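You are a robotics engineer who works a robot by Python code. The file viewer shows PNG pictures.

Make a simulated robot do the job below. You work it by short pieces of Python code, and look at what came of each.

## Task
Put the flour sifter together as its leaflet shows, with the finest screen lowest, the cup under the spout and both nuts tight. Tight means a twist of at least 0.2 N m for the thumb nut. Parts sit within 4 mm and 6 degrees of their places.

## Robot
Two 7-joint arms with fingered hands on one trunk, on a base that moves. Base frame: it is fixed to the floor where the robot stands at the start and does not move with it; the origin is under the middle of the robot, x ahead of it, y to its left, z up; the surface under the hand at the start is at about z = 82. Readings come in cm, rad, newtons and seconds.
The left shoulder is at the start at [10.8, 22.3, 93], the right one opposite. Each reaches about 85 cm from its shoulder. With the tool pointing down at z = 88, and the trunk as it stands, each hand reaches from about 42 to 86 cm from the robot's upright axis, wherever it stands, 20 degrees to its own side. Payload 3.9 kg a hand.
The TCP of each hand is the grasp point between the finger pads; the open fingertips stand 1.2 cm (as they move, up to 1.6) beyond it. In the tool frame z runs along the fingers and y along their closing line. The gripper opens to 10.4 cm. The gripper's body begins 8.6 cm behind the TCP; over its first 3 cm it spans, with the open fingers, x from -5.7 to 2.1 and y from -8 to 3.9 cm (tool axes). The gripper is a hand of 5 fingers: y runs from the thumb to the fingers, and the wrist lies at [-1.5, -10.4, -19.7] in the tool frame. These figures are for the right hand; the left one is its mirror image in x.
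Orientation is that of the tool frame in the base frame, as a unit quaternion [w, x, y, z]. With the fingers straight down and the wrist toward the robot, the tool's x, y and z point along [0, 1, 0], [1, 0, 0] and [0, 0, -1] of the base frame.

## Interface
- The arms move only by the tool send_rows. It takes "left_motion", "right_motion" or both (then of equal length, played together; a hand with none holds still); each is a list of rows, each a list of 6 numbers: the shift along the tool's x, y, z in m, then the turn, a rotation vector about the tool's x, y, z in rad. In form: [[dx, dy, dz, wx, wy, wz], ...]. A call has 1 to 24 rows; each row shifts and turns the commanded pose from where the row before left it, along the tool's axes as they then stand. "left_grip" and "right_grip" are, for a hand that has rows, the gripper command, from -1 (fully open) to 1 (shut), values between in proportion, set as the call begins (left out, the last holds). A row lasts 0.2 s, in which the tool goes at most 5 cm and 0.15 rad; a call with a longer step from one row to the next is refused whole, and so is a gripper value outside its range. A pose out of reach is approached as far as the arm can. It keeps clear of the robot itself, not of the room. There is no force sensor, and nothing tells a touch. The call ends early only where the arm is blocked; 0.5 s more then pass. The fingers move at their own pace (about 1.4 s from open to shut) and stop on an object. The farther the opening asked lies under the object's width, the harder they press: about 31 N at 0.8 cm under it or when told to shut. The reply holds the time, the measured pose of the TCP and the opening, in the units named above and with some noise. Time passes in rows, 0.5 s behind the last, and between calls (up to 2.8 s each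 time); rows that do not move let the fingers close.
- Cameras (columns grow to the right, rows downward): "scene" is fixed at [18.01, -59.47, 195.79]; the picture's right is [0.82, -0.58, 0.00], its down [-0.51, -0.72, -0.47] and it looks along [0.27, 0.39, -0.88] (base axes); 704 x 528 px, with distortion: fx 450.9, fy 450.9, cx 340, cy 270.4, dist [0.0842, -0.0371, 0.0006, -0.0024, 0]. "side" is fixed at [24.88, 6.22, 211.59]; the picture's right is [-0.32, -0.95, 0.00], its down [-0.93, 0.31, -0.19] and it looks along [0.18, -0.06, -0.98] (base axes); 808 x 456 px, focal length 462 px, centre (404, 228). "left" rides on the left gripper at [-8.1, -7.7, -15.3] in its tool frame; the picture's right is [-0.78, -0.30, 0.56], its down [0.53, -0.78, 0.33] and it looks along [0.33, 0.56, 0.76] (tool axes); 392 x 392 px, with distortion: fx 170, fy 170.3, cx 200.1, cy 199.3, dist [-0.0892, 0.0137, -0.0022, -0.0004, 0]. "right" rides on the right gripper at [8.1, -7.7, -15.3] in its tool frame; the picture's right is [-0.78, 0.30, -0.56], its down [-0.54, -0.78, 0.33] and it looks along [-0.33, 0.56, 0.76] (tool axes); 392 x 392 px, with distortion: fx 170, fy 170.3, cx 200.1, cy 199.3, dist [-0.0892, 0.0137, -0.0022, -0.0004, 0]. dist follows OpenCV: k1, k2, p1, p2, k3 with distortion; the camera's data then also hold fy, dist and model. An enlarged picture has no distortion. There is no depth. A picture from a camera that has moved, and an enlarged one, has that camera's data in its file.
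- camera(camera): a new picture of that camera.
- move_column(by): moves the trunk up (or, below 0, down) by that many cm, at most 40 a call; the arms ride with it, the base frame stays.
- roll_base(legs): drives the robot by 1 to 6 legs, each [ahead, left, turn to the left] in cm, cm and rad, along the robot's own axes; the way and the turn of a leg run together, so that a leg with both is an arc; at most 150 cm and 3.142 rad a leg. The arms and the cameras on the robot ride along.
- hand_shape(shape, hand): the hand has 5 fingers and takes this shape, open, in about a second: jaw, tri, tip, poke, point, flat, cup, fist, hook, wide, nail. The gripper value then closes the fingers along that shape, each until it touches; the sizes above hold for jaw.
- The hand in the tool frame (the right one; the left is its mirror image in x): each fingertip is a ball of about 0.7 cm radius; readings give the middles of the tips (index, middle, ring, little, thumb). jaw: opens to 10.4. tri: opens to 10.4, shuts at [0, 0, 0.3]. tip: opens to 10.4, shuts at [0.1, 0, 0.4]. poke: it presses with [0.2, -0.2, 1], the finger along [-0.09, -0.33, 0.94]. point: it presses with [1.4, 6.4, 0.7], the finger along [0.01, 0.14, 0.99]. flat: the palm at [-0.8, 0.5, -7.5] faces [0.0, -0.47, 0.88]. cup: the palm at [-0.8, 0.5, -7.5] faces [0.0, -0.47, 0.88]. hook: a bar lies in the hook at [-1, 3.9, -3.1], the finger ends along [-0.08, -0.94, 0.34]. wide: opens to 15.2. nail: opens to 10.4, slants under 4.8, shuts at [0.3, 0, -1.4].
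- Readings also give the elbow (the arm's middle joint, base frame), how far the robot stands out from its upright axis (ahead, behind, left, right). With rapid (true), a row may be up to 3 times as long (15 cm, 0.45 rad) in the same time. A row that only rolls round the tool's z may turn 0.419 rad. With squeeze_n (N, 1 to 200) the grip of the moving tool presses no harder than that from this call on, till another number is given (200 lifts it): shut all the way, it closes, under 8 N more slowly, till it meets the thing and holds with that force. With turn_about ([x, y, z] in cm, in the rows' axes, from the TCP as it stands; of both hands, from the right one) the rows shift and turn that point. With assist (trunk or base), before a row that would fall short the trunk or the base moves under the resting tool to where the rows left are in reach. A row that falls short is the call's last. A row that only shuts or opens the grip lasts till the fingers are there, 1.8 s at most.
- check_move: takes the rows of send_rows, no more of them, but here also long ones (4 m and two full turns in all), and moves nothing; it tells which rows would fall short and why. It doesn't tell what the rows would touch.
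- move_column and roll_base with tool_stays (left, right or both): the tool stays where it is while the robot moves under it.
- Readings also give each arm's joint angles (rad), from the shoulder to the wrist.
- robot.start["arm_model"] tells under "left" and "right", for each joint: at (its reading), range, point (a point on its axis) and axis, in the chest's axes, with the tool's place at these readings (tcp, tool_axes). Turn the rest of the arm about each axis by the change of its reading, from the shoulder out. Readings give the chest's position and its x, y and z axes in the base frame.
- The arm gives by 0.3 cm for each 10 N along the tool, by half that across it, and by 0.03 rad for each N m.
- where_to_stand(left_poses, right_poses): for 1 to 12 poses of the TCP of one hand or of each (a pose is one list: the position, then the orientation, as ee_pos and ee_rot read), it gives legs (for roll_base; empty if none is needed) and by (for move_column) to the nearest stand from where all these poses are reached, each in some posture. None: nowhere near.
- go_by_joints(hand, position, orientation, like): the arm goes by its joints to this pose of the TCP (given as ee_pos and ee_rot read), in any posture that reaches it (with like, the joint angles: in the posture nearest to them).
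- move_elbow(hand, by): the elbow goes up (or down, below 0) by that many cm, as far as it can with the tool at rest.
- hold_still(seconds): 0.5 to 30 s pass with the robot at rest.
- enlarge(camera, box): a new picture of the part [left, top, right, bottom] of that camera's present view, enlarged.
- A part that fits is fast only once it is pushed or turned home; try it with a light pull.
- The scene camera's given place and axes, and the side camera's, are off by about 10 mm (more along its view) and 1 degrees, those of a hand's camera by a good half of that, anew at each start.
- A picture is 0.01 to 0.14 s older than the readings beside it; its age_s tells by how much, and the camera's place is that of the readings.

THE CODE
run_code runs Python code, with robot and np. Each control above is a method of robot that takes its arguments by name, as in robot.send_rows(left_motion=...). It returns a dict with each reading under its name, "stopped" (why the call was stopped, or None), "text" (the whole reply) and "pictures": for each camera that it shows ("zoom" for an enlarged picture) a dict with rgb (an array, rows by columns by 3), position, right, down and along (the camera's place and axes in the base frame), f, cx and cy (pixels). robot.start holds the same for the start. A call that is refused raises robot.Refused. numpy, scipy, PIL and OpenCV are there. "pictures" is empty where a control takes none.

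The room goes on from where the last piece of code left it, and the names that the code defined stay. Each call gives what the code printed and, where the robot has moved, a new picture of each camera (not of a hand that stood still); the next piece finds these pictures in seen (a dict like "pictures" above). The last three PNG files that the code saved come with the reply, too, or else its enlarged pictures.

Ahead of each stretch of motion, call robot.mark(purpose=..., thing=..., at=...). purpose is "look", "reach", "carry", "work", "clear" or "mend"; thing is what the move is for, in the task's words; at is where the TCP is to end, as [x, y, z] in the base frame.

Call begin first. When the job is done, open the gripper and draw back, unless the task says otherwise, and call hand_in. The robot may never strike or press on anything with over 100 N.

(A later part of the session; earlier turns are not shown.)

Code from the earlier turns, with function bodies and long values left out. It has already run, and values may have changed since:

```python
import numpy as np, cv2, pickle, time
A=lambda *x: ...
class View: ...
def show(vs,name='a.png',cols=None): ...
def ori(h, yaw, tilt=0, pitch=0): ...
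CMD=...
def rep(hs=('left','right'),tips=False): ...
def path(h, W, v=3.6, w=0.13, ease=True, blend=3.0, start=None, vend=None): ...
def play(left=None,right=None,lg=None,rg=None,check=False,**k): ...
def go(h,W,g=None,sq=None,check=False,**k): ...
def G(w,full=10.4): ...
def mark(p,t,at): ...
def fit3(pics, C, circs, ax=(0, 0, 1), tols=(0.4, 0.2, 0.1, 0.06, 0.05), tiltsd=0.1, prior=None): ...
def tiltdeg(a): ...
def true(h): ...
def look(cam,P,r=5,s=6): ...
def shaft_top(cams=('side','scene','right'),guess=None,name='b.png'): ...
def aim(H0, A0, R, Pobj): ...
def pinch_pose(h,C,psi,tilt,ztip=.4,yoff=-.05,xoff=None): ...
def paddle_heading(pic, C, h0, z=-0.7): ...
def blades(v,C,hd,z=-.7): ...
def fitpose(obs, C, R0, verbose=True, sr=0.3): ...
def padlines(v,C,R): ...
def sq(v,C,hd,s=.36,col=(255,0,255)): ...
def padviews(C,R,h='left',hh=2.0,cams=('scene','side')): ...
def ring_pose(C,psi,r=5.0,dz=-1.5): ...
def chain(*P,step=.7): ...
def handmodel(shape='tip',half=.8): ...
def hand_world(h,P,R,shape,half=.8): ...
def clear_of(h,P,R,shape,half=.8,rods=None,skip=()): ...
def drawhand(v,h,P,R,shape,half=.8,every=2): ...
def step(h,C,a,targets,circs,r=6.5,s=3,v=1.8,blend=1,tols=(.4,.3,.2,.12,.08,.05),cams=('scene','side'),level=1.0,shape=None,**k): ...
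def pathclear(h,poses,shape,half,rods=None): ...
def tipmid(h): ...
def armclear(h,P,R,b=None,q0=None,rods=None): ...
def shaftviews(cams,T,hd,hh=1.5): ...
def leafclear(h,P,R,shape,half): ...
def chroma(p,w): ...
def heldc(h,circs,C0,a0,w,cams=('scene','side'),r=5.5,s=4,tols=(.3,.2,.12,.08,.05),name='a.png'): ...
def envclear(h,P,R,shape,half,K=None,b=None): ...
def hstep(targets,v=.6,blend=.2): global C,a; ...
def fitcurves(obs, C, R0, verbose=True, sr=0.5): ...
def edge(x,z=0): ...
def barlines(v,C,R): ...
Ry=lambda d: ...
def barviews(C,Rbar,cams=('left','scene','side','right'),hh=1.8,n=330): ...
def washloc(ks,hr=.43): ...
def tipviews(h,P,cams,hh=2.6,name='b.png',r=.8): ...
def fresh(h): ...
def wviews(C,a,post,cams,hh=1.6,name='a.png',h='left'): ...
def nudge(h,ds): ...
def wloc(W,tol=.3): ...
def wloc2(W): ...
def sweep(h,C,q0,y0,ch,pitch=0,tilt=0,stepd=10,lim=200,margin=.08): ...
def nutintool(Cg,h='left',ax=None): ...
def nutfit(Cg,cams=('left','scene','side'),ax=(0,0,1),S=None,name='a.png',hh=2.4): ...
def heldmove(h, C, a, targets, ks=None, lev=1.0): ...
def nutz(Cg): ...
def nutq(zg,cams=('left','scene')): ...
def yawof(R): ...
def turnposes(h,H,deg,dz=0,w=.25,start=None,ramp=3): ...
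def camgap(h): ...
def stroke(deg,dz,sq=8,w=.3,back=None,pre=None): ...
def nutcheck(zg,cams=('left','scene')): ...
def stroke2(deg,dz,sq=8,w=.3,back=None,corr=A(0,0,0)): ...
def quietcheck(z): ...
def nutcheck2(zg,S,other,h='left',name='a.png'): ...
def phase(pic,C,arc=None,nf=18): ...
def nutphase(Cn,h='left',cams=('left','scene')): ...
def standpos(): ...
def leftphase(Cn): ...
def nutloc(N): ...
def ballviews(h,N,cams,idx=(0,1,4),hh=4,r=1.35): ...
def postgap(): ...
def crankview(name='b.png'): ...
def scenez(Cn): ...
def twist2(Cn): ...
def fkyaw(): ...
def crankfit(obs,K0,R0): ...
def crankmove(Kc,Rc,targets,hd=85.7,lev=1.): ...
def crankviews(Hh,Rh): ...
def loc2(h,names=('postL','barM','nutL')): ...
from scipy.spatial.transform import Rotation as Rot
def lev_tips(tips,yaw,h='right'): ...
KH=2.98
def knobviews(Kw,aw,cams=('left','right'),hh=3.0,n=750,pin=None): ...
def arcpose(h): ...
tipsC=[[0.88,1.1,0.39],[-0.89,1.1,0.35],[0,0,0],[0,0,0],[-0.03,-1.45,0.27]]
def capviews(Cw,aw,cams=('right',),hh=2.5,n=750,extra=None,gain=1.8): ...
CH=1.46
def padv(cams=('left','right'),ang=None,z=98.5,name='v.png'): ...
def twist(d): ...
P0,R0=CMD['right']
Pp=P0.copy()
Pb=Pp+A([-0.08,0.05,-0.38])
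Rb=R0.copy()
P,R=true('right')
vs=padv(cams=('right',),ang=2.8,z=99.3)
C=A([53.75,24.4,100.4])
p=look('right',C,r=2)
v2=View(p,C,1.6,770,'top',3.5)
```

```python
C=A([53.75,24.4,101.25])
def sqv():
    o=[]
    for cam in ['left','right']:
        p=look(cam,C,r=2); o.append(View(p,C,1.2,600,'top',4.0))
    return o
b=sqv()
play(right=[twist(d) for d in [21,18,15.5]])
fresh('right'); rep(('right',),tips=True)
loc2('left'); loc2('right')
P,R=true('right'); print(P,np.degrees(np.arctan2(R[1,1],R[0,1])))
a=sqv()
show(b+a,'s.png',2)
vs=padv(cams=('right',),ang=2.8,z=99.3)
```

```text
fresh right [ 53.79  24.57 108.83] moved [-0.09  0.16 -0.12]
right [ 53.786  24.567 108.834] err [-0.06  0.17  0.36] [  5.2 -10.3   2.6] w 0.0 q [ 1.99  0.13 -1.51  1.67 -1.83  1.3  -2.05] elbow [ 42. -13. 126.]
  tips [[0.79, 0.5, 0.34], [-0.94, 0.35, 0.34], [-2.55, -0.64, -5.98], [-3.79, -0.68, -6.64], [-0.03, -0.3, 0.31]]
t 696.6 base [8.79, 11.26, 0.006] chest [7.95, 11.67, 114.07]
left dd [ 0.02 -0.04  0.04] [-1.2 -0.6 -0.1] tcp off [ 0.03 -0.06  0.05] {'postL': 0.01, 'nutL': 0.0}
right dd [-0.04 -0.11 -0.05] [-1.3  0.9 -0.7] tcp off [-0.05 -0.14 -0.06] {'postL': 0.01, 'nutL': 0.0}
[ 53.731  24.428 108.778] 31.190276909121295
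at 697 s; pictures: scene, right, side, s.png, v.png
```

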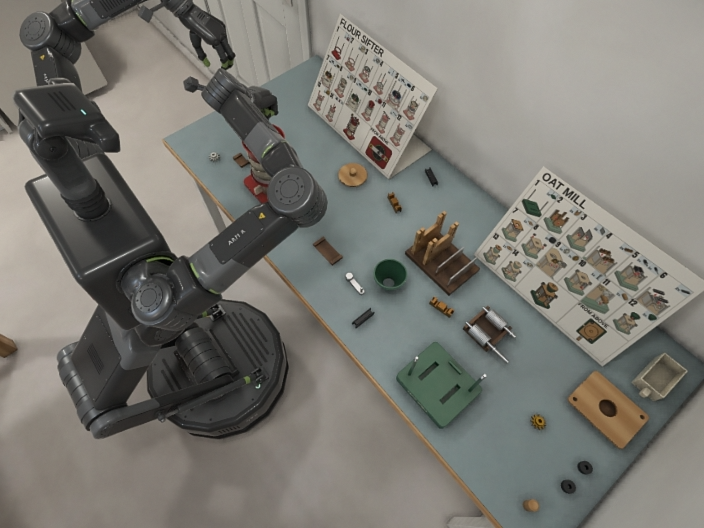

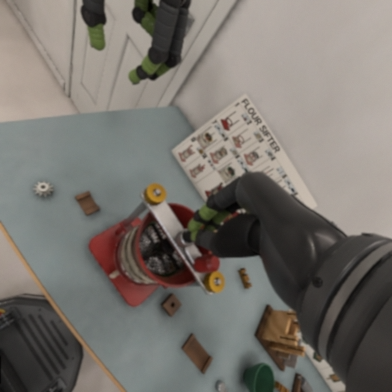

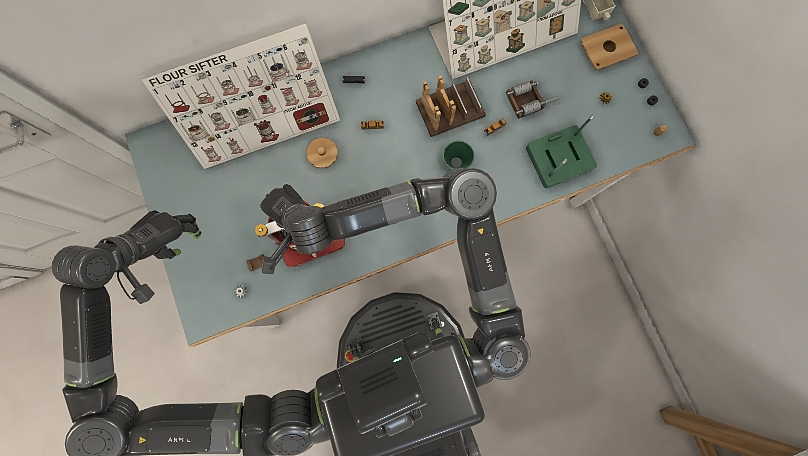

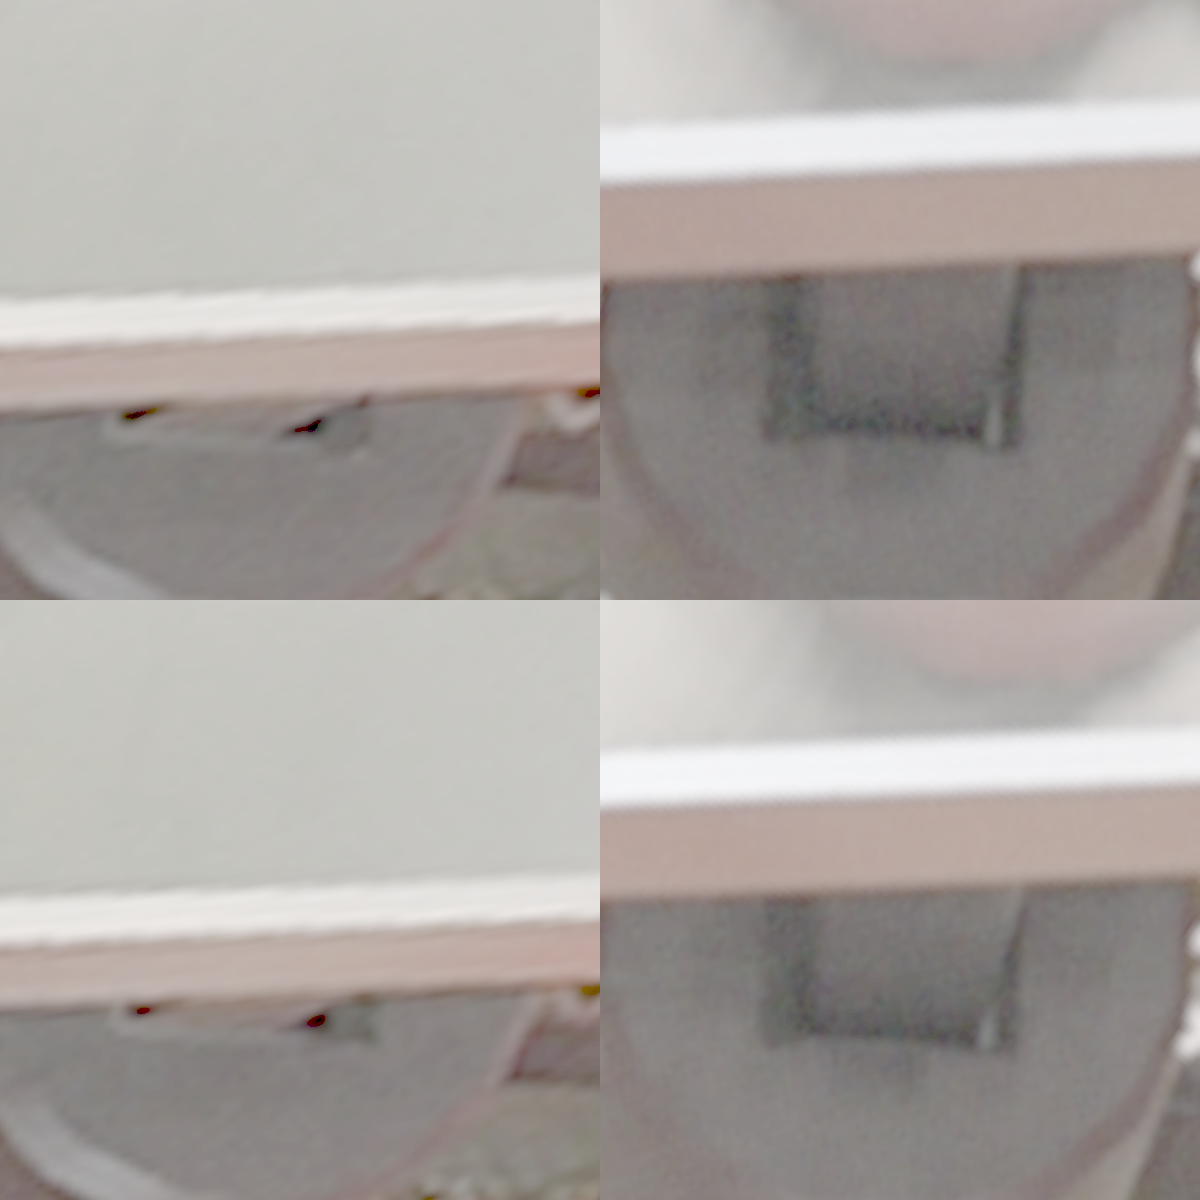

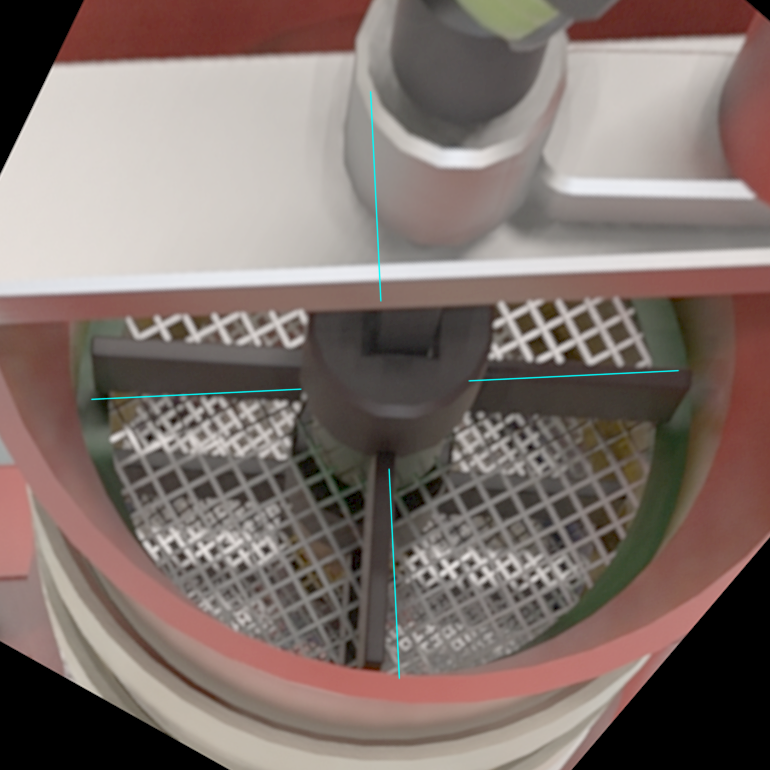

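```python
P0,R0=CMD['right']
Rg,_=lev_tips(tipsC,20)
capxy=A([53.82,24.45,107.17])
Pg=capxy-Rg@A([0.0,-0.02,0.35])+A([0.05,-0.05,-0.08])
print(P0,Pg)
from scipy.spatial.transform import Slerp
sl=Slerp([0,1],Rot.from_matrix([R0,Rg]))
mark('reach','black cap',Pg)
rows_=[(P0+A([0,0,0.55]),R0),(P0+A([0,0,0.7]),sl(0.2).as_matrix()),(A([Pg[0],Pg[1],P0[2]+0.55]),sl(0.55).as_matrix()),(A([Pg[0],Pg[1],108.5]),sl(0.85).as_matrix()),(A([Pg[0],Pg[1],107.85]),Rg),(Pg,Rg)]
play(right=rows_,rg=G(2.7),squeeze_n=6)
fresh('right'); rep(('right',),tips=True)
loc2('left'); loc2('right')
P,R=true('right'); print(P,'centre',P+R@A([0,-0.02,0.35]))
vs,ps=capviews(A([53.80,24.45,107.645]),A([0,0,1.]),cams=('left','right'),hh=3.0,gain=1.6)
out=fit3(ps,A([53.80,24.45,107.645]),[(0,0.6),(-0.2,0.8),(-CH,0.8)],ax=(0,0,1),tols=(0.15,0.1,0.06,0.05),tiltsd=0.03); print(out, tiltdeg(out[1]), out[0]-out[1]*CH)
```

```text
[ 53.847  24.395 108.473] [ 53.879  24.395 107.44 ]
fresh right [ 53.76  24.43 107.57] moved [ 0.14 -0.11  0.03]
right [ 53.755  24.434 107.575] err [-0.12  0.04  0.13] [ 0.8 -3.6 -1.6] w 2.55 q [ 2.    0.09 -1.54  1.68 -1.87  1.37 -1.82] elbow [ 43. -12. 126.]
  tips [[0.88, 2.14, 0.37], [-0.88, 2.08, 0.42], [-2.48, -0.69, -5.46], [-3.58, -0.81, -6.12], [0.01, -2.13, 0.28]]
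t 698.3 base [8.78, 11.26, 0.006] chest [7.89, 11.7, 114.3]
left dd [ 0.03 -0.04  0.04] [-1.1 -0.7  0.1] tcp off [ 0.04 -0.05  0.05] {'postL': 0.01, 'nutL': 0.0}
right dd [-0.07  0.03 -0.04] [0.4 1.2 0.3] tcp off [-0.09  0.04 -0.05] {'postL': 0.01, 'nutL': 0.01}
[ 53.666  24.474 107.523] centre [ 53.658  24.48  107.172]
(array([ 53.922,  24.378, 107.656]), array([0.026, 0.003, 1.   ]), [0.39, 0.41, 0.5, 0.7, 0.92, 0.54]) [1.51 0.15] [ 53.884  24.375 106.196]
at 698 s; pictures: scene, right, side, v.png
```

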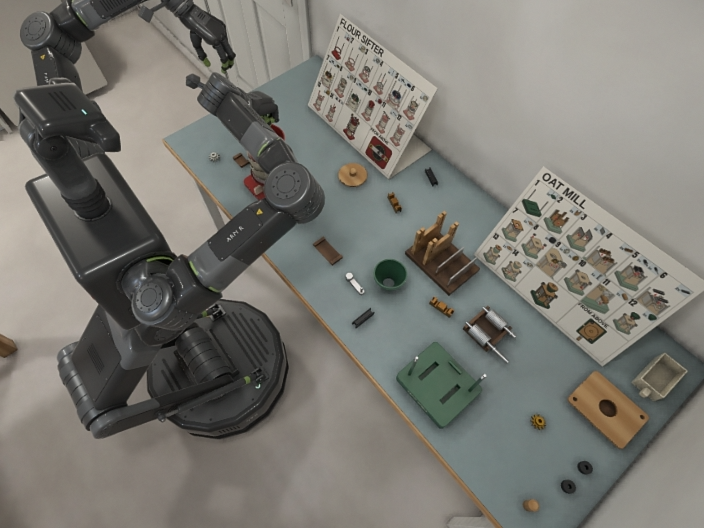

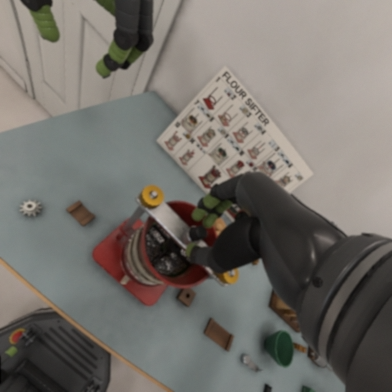

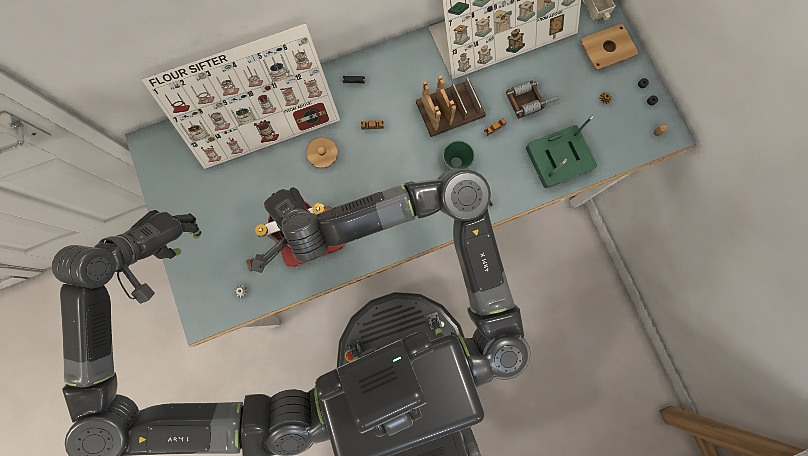

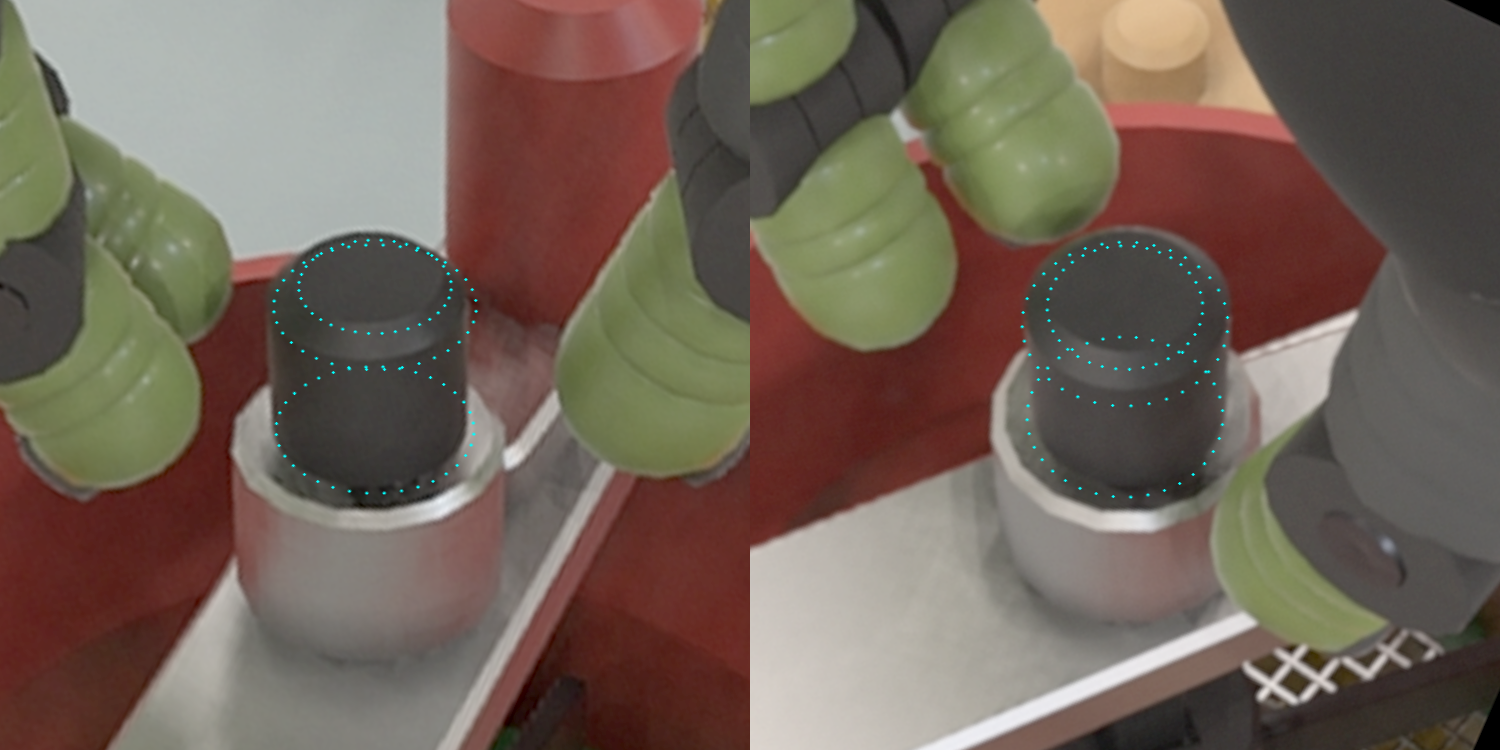

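```python
P0,R0=CMD['right']
Pb=P0+A([0.1,-0.08,-0.06]); Rb=R0.copy(); piv=Pb+A([0.02,0.0,0])
mark('work','black cap',Pb)
play(right=[(Pb,Rb)]*6+[twist(d) for d in [1.5,4.5,7,8]],rg=1.0,squeeze_n=6)
fresh('right'); rep(('right',),tips=True)
loc2('left'); loc2('right')
P,R=true('right'); print(P,np.degrees(np.arctan2(R[1,1],R[0,1])))
vs=padv(cams=('right',),ang=2.8,z=99.3,name='p.png')
vs2,ps=capviews(A([53.78,24.40,107.645]),A([0,0,1.]),cams=('left','right'),hh=3.0,gain=1.5)
```

```text
fresh right [ 54.    24.51 107.49] moved [ 0.12  0.22 -0.04]
right [ 53.998  24.509 107.485] err [0.02 0.2  0.1 ] [-4.4 -2.9 -2. ] w 0.86 q [ 1.97  0.13 -1.53  1.68 -1.85  1.29 -1.98] elbow [ 43. -13. 125.]
  tips [[0.86, 0.88, 0.42], [-0.83, 1.05, 0.42], [-2.44, -0.57, -6.2], [-3.58, -0.58, -6.74], [0.12, -1.51, 0.3]]
t 700.6 base [8.78, 11.26, 0.006] chest [7.89, 11.69, 114.3]
left dd [ 0.03 -0.03  0.04] [-1.  -0.7  0.1] tcp off [ 0.04 -0.05  0.05] {'postL': 0.01, 'nutL': 0.01}
right dd [-0.08 -0.13 -0.08] [-1.3  1.6 -0.6] tcp off [-0.11 -0.16 -0.09] {'postL': 0.01, 'nutL': 0.01}
[ 53.889  24.347 107.392] 27.836920092808505
at 701 s; pictures: scene, right, side, p.png, v.png
```

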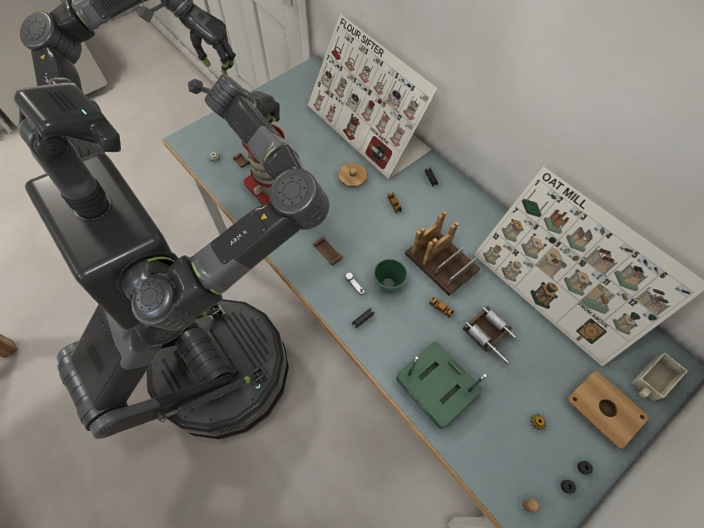

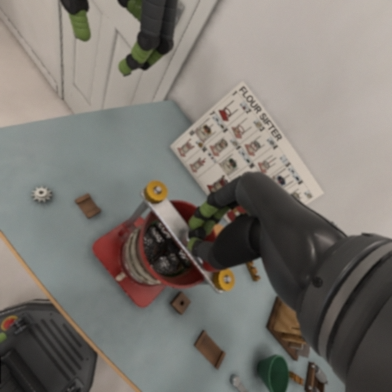

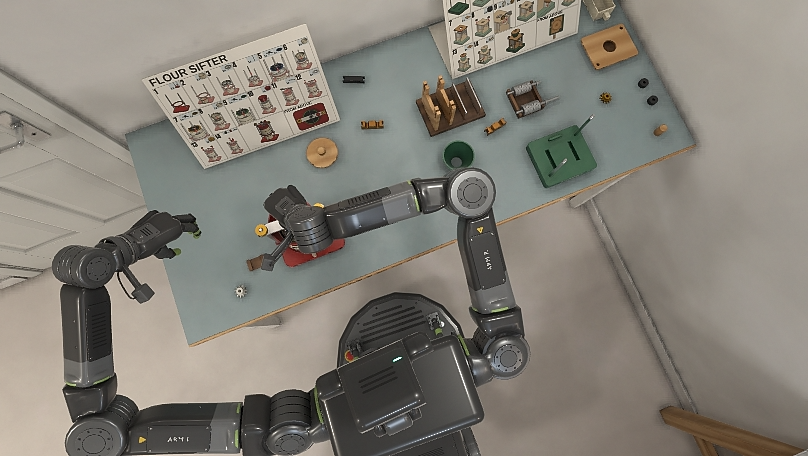

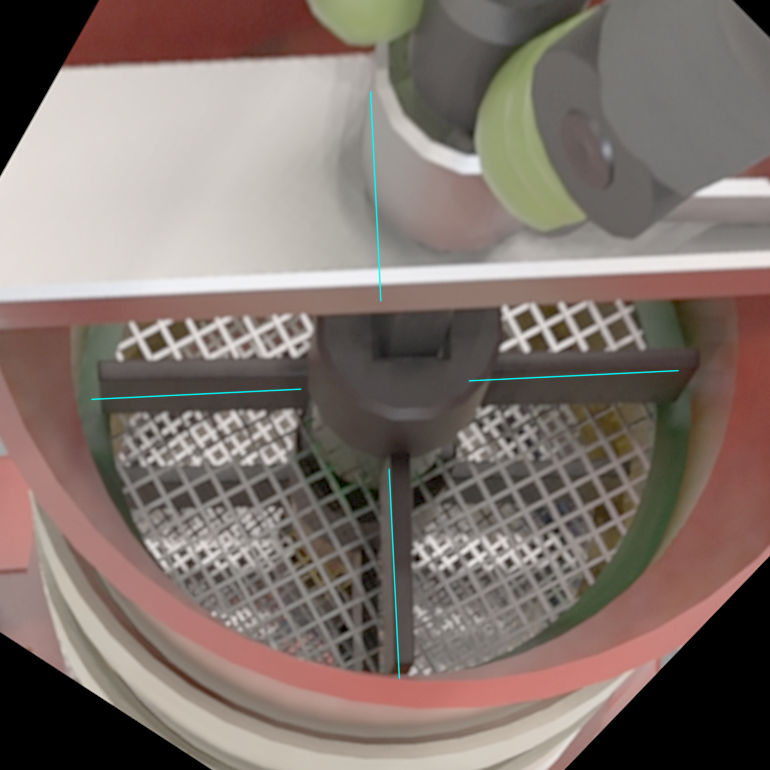

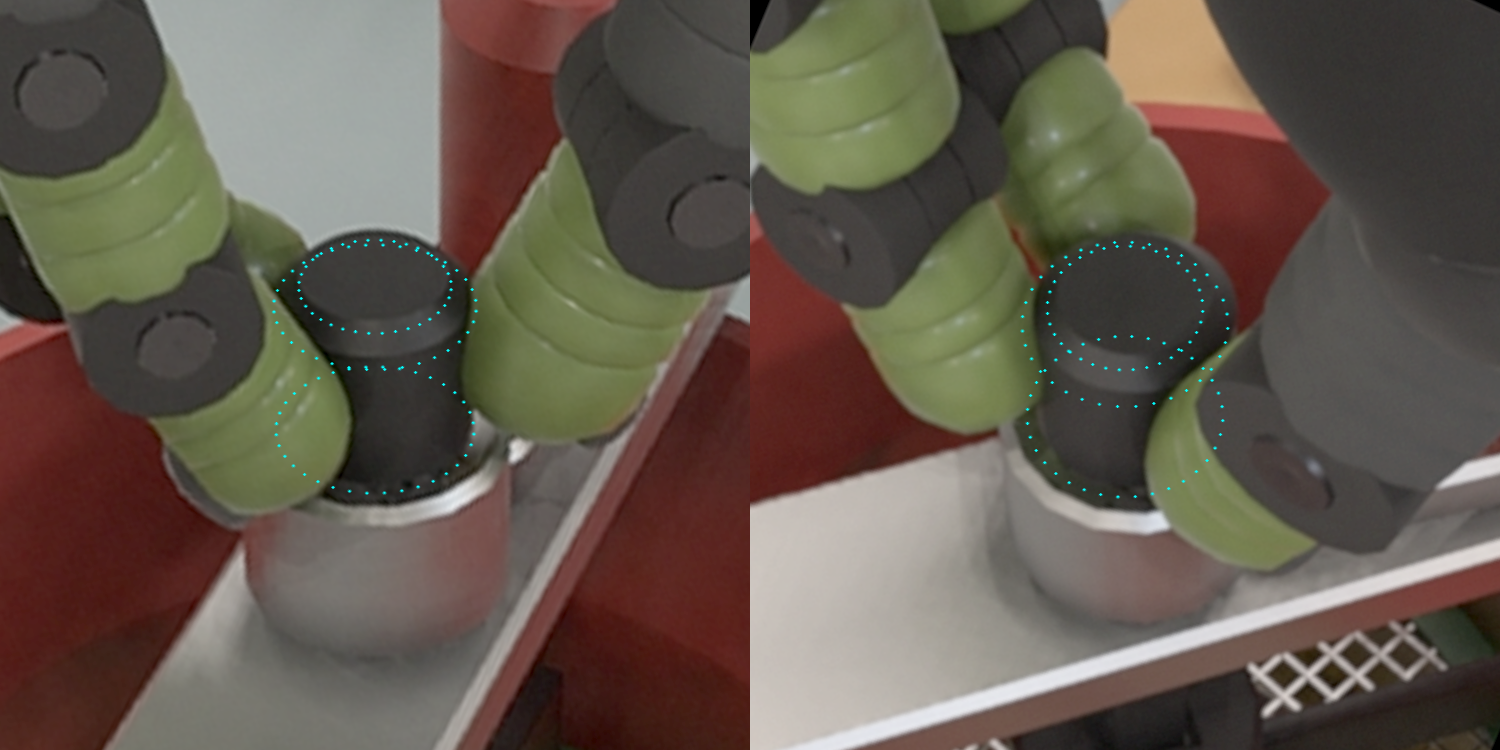

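```python
play(right=[twist(d) for d in [6.5,3.5,1.2,0.5]])
fresh('right'); loc2('left'); loc2('right')
P,R=true('right'); print(P,np.degrees(np.arctan2(R[1,1],R[0,1])))
vs=padv(cams=('right',),ang=2.8,z=99.3,name='p.png')
a=sqv(); show(vs+a[1:],'p.png',2)
rep(('right','left'))
```

```text
fresh right [ 53.83  24.37 107.54] moved [ 0.   -0.01  0.03]
left dd [ 0.03 -0.02  0.03] [-0.8 -0.7  0.2] tcp off [ 0.04 -0.03  0.04] {'postL': 0.01, 'nutL': 0.0}
right dd [-0.06 -0.02 -0.04] [-0.2  1.1 -0. ] tcp off [-0.08 -0.02 -0.05] {'postL': 0.0, 'nutL': 0.0}
[ 53.75   24.352 107.487] 20.486785624284835
Traceback (most recent call last):
  File "code339", line 5, in <module>
    a=sqv(); show(vs+a[1:],'p.png',2)
             ~~~~^^^^^^^^^^^^^^^^^^^^
ValueError: all the input array dimensions except for the concatenation axis must match exactly, but along dimension 0, the array at index 0 has size 770 and the array at index 1 has size 600
at 702 s; pictures: scene, right, side, p.png
```

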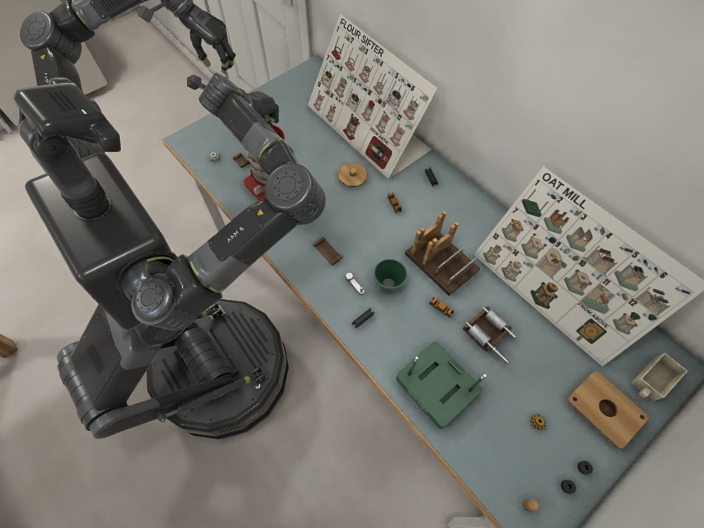

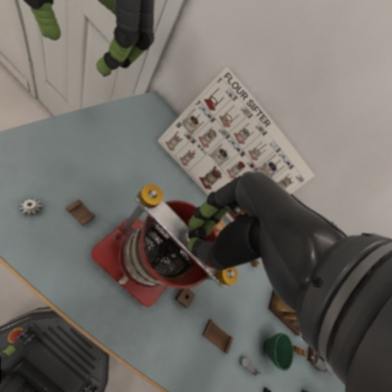

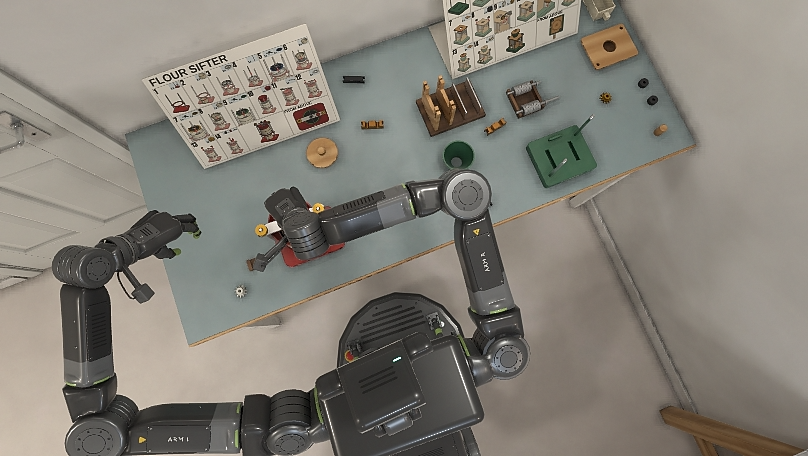

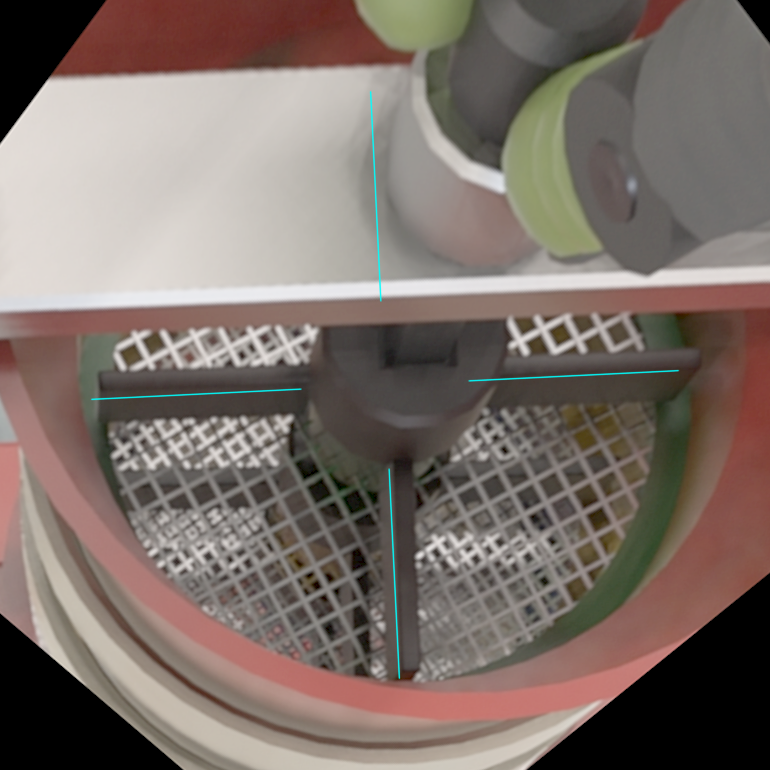

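```python
P0,R0=CMD['right']
mark('clear','black cap',P0+A([0,0,3.2]))
play(right=[(P0+A([0,0,z]),R0) for z in [0,0,0.5,1.6,2.7,3.2]],rg=G(2.9))
fresh('right'); rep(('right',),tips=True)
loc2('left'); loc2('right')
k1=A([53.9,20.36,108.22])
vs,ps=knobviews(k1,A([0,0,1.]),hh=3.2,n=900,pin=A([60,60,106.82]))
out=fit3(ps,k1,[(0,0.7),(-0.4,1.1),(-KH,1.1)],ax=(0,0,1)); print(out, out[0]-out[1]*KH,tiltdeg(out[1]))
```

```text
fresh right [ 53.85  24.3  110.63] moved [ 0.08 -0.02 -0.02]
right [ 53.853  24.297 110.631] err [-0.13 -0.02  0.05] [ 0.7 -3.2 -0.4] w 2.8 q [ 2.04  0.1  -1.5   1.64 -1.81  1.39 -1.88] elbow [ 42. -12. 127.]
  tips [[0.91, 2.14, 0.36], [-0.8, 2.28, 0.4], [-2.54, -0.69, -5.54], [-3.56, -0.83, -6.24], [0.02, -2.28, 0.37]]
t 704.3 base [8.78, 11.26, 0.006] chest [7.89, 11.7, 114.3]
left dd [ 0.03 -0.03  0.04] [-1.  -0.6  0. ] tcp off [ 0.04 -0.05  0.05] {'postL': 0.0, 'nutL': 0.0}
right dd [-0.06 -0.01 -0.03] [-0.1  1.1  0. ] tcp off [-0.07 -0.01 -0.04] {'postL': 0.01, 'nutL': 0.01}
(array([ 53.641,  21.007, 108.748]), array([0.113, 0.04 , 0.993]), [0.41, 0.43, 0.3, 0.24, 0.18, 0.19]) [ 53.303  20.887 105.79 ] [6.51 2.32]
at 704 s; pictures: scene, right, side, v.png
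```

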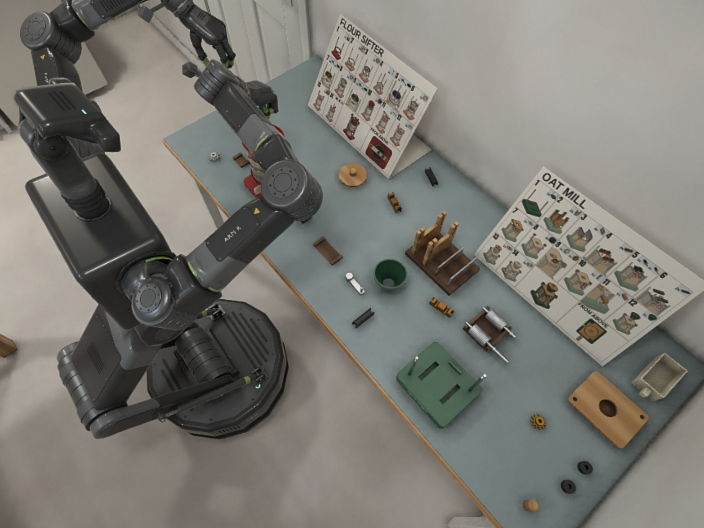

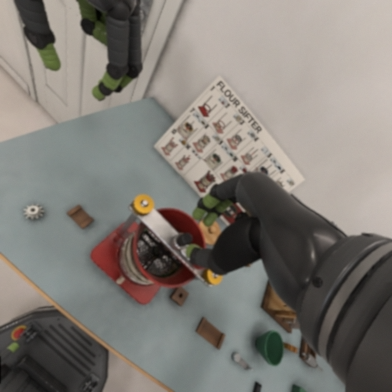

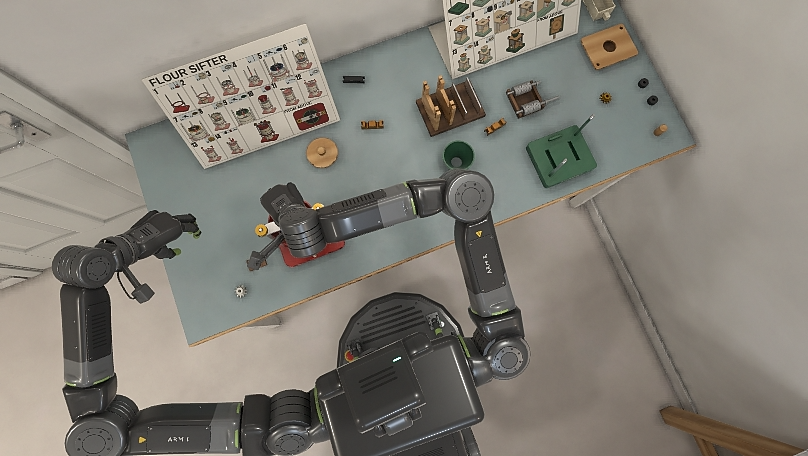

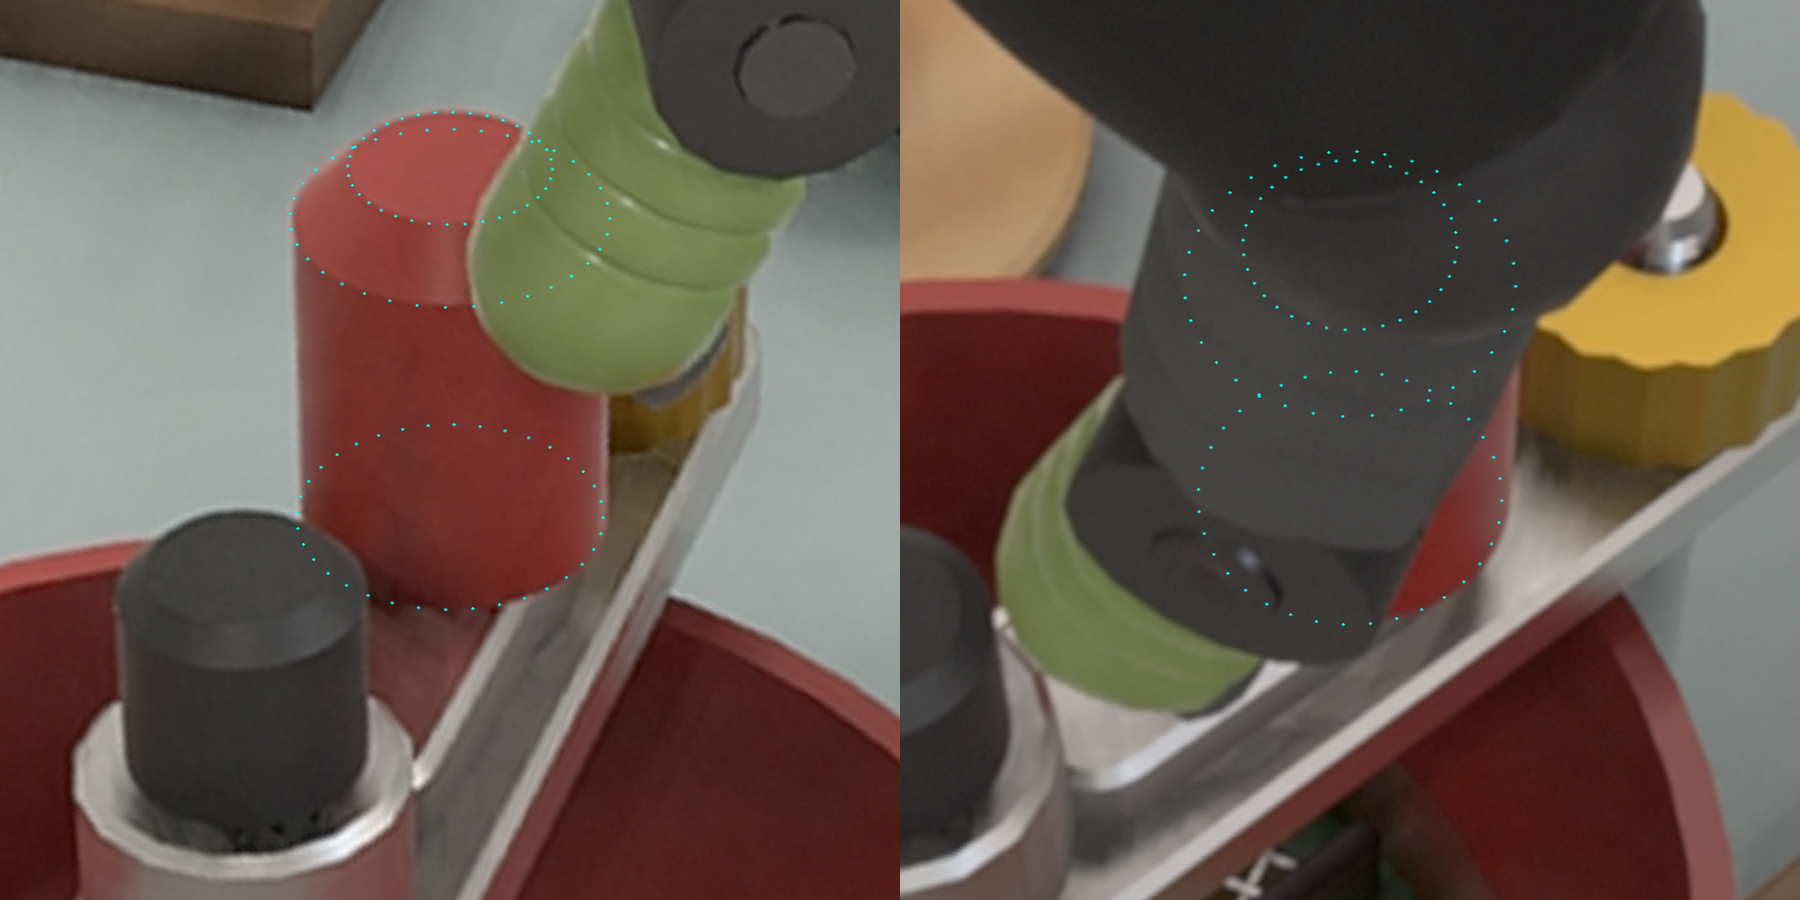

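```python
P0,R0=CMD['right']
Pk=A([53.95,20.24,109.43])
mark('work','red knob',Pk)
W=[(A([Pk[0],Pk[1]+0.3,110.5]),R0),(Pk+A([0,0,0.15]),R0)]
pp=path('right',W,v=1.2,blend=0.8)
print([np.round(p[0],2).tolist() for p in pp])
play(right=pp+[(Pk+A([0,0,z]),R0) for z in [-0.15,-0.45,-0.7]],rg=1.0,squeeze_n=15)
fresh('right'); rep(('right',),tips=True)
loc2('left')
vs,ps=knobviews(k1,A([0,0,1.]),cams=('left',),hh=3.2,n=900,pin=A([60,60,106.82])) if False else (None,None)
p=look('left',k1-A([0,0,2.4]),r=3.7); v=View(p,k1-A([0,0,2.4]),3.2,900,'cam',1.3)
v.circ(k1,0.7); v.circ(k1-A([0,0,0.4]),1.1); v.circ(k1-A([0,0,KH]),1.1); show([v],'v.png',1)
```

```text
[[53.98, 23.9, 110.57], [53.97, 22.96, 110.55], [53.96, 21.71, 110.52], [53.95, 20.63, 110.39], [53.95, 20.32, 109.83], [53.95, 20.24, 109.58]]
fresh right [ 53.77  20.34 109.24] moved [ 0.09  0.   -0.08]
right [ 53.766  20.344 109.24 ] err [-0.18  0.1   0.51] [ 5.8 -8.1  1.3] w 0.01 q [ 2.01  0.22 -1.51  1.77 -1.83  1.38 -1.87] elbow [ 42. -16. 126.]
  tips [[0.88, 0.18, 0.37], [-0.96, 0.03, 0.24], [-2.53, -0.72, -6.12], [-3.51, -0.79, -6.69], [-0.03, -0.62, 0.23]]
t 706.5 base [8.78, 11.26, 0.006] chest [7.88, 11.7, 114.24]
left dd [ 0.02 -0.04  0.05] [-1.1 -0.7 -0. ] tcp off [ 0.03 -0.06  0.06] {'postL': 0.0, 'nutL': 0.0}
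at 707 s; pictures: scene, right, side, v.png
```

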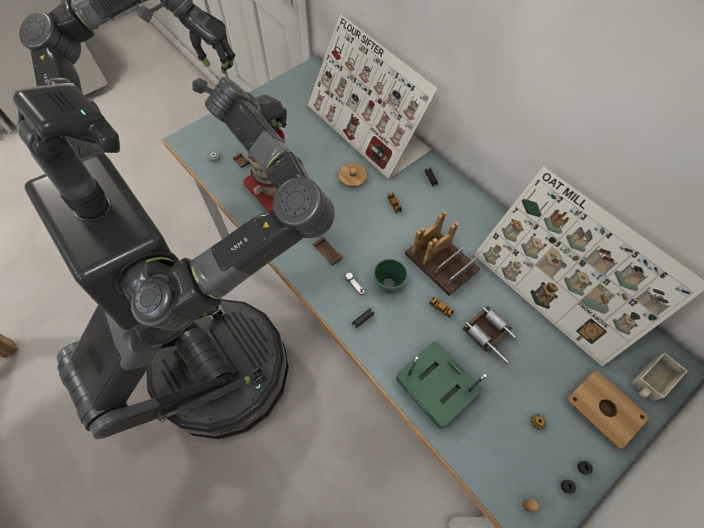

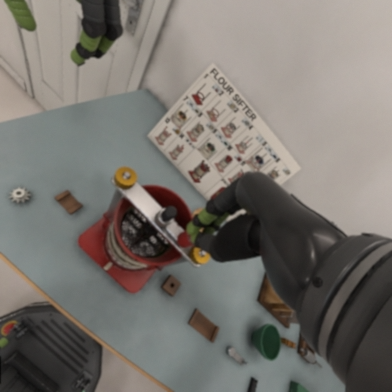

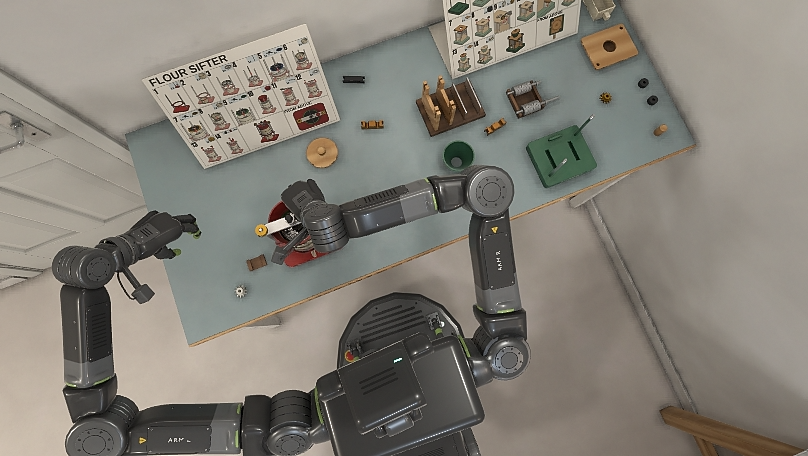

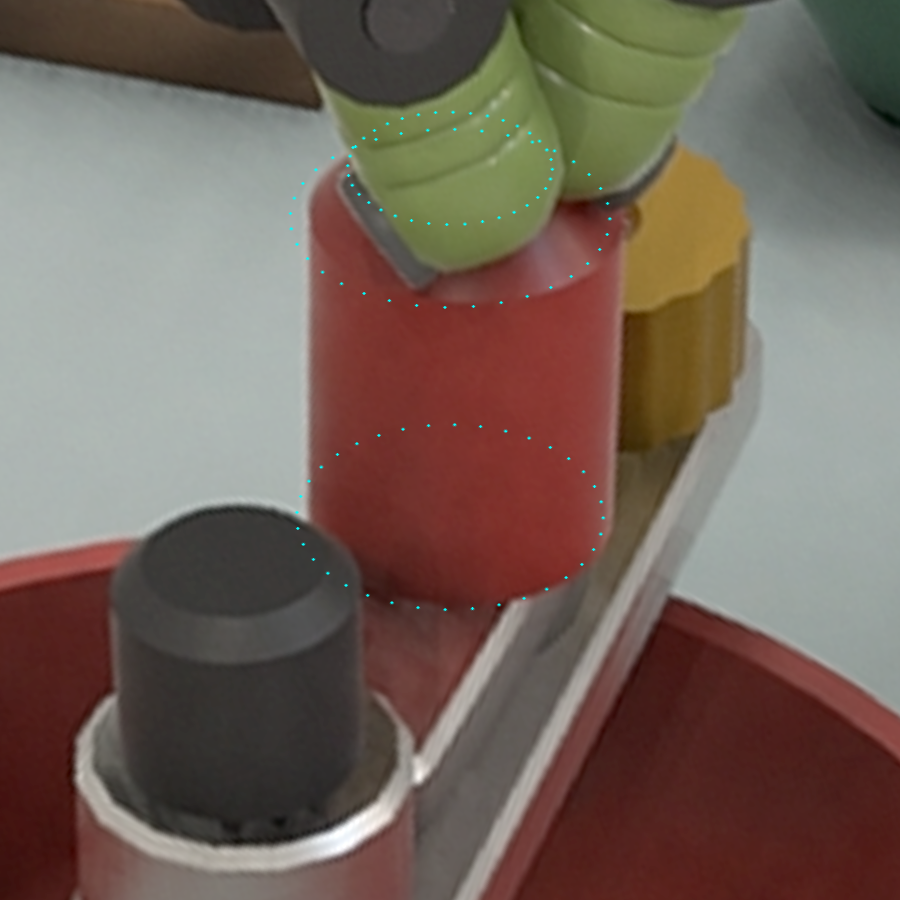

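```python
P0,R0=CMD['right']
play(right=[(P0+A([0.12,-0.03,z]),R0) for z in [-0.15,-0.3]])
fresh('right'); rep(('right',),tips=True)
loc2('left')
p=look('left',k1-A([0,0,2.4]),r=3.7); v=View(p,k1-A([0,0,2.4]),3.2,900,'cam',1.3)
v.circ(k1,0.7); v.circ(k1-A([0,0,0.4]),1.1); v.circ(k1-A([0,0,KH]),1.1); show([v],'v1.png',1)
P0,R0=CMD['right']
Rend=ori('right',5)
W=[(P0+A([0,0,6]),R0),(A([48,3,116]),Rend),(A([44,-10,114]),Rend)]
print(go('right',W,check=True))
```

```text
OFF PATH time: 707.1
left_ee_pos: [54.32, 46.12, 112.27]
left_ee_rot: [-0.002, 0.955, 0.297, 0.001]
left_width: 3.46
left_shape: tri
left_fingertips: [[-0.87, 2.55, 0.35], [0.92, 2.49, 0.36], [2.45, -0.67, -5.63], [3.61, -0.76, -6.26], [0.02, -2.61, 0.3]]
left_joint angles: [2.34, 1.206, -1.908, 1.581, 2.171, -1.351, -0.585]
left_elbow: [22.08, 63.94, 122.01]
right_ee_pos: [53.77, 20.34, 109.41]
right_ee_rot: [0.003, 0.569, 0.822, 0.029]
right_width: 0.01
right_shape: tri
right_fingertips: [[0.88, 0.18, 0.37], [-0.96, 0.03, 0.24], [-2.49, -0.77, -5.99], [-3.66, -0.76, -6.62], [-0.03, -0.62, 0.23]]
right_joint angles: [2.012, 0.222, -1.513, 1.768, -1.834, 1.374, -1.871]
right_elbow: [42.05, -15.92, 125.95]
right joints allow a turn about the tool's z of: [1.745, -0.873]
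trunk travel left (down, up): [-25.7, 13.5]
robot x, y, heading: [8.78, 11.26, 0.006]
stands out: [51.9, 39.1, 59.1, 32.6]
chest position: [7.85, 11.69, 114.24]
chest axes: [[0.9978, 0.0063, -0.0659], [-0.0064, 1.0, -0.0018], [0.0659, 0.0022, 0.9978]]
Traceback (most recent call last):
  File "code342", line 2, in <module>
    play(right=[(P0+A([0.12,-0.03,z]),R0) for z in [-0.15,-0.3]])
    ~~~~^^^^^^^^^^^^^^^^^^^^^^^^^^^^^^^^^^^^^^^^^^^^^^^^^^^^^^^^^
RuntimeError: stopped
at 707 s; pictures: scene, side
```

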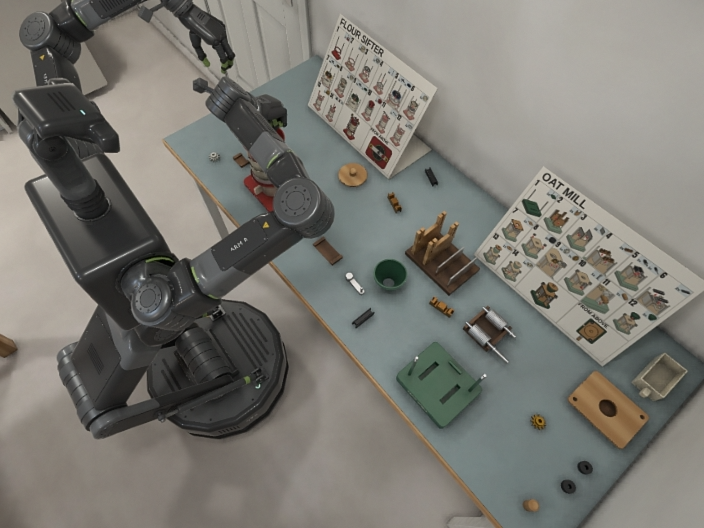

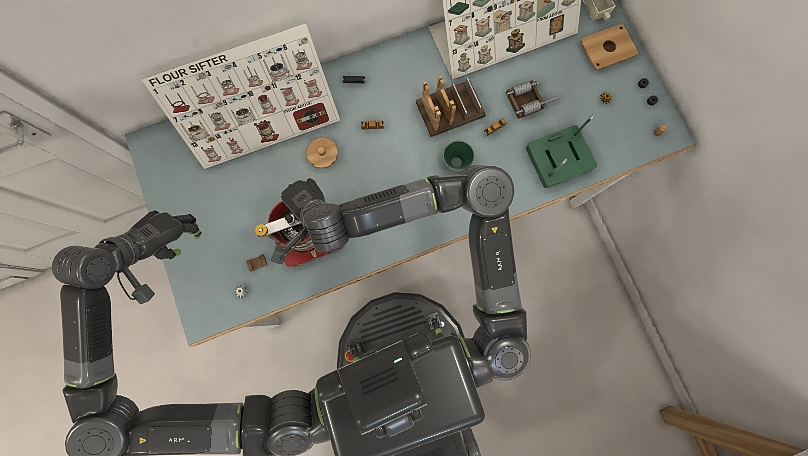

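```python
CMD['right']=(P0+A([0.12,-0.03,-0.3]),R0)
P0,R0=CMD['right']
Rend=ori('right',15)
Pup=P0+A([-0.2,0.08,3.2])
W=[(Pup+A([0,0,2.0]),R0),(A([49,6,115]),Rend),(A([44,-8,112]),Rend)]
pp=path('right',W,start=(Pup,R0))
first=[(P0+A([-0.15,0.05,0.5]),R0),(P0+A([-0.2,0.08,1.3]),R0),(Pup,R0)]
print(play(right=first+pp,check=True))
mark('clear','red knob',[44,-8,112])
play(right=first)
play(right=pp,rg=-1.0)
rep(('right','left'))
print(standpos())
```

```text
every row is in reach
right fingertips at the last pose, as now bent (base frame): [[43.7, -7.0, 111.5], [44.1, -8.8, 111.7], [43.8, -10.5, 117.9], [44.0, -11.6, 118.5], [43.2, -8.1, 111.6]]
right [ 43.77  -7.92 112.02] err [-0.23  0.08  0.02] [ 0.4 -2.8 -0.8] w 9.71 q [ 2.12  1.13 -1.33  2.34 -1.5   1.54 -2.14] elbow [ 26. -40. 121.]
left [ 54.23  46.22 112.33] err [0.23 0.22 0.33] [ 4.4 -0.7 -7.8] w 3.46 q [ 2.35  1.21 -1.9   1.58  2.17 -1.36 -0.58] elbow [ 22.  64. 122.]
t 711.5 base [8.78, 11.26, 0.006] chest [8.03, 11.5, 113.99]
[('postL', 'scene', [-0.01, 0.03], np.float64(0.3), 0.74), ('postL', 'side', [-0.01, 0.0], np.float64(0.3), 1.0), ('postR', 'scene', [0.01, 0.02], np.float64(0.3), 0.96), ('postR', 'side', [0.01, -0.01], np.float64(0.3), 1.0)]
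at 715 s; pictures: scene, right, side, 6000_zoom.png, 6001_zoom.png, 6002_zoom.png
```

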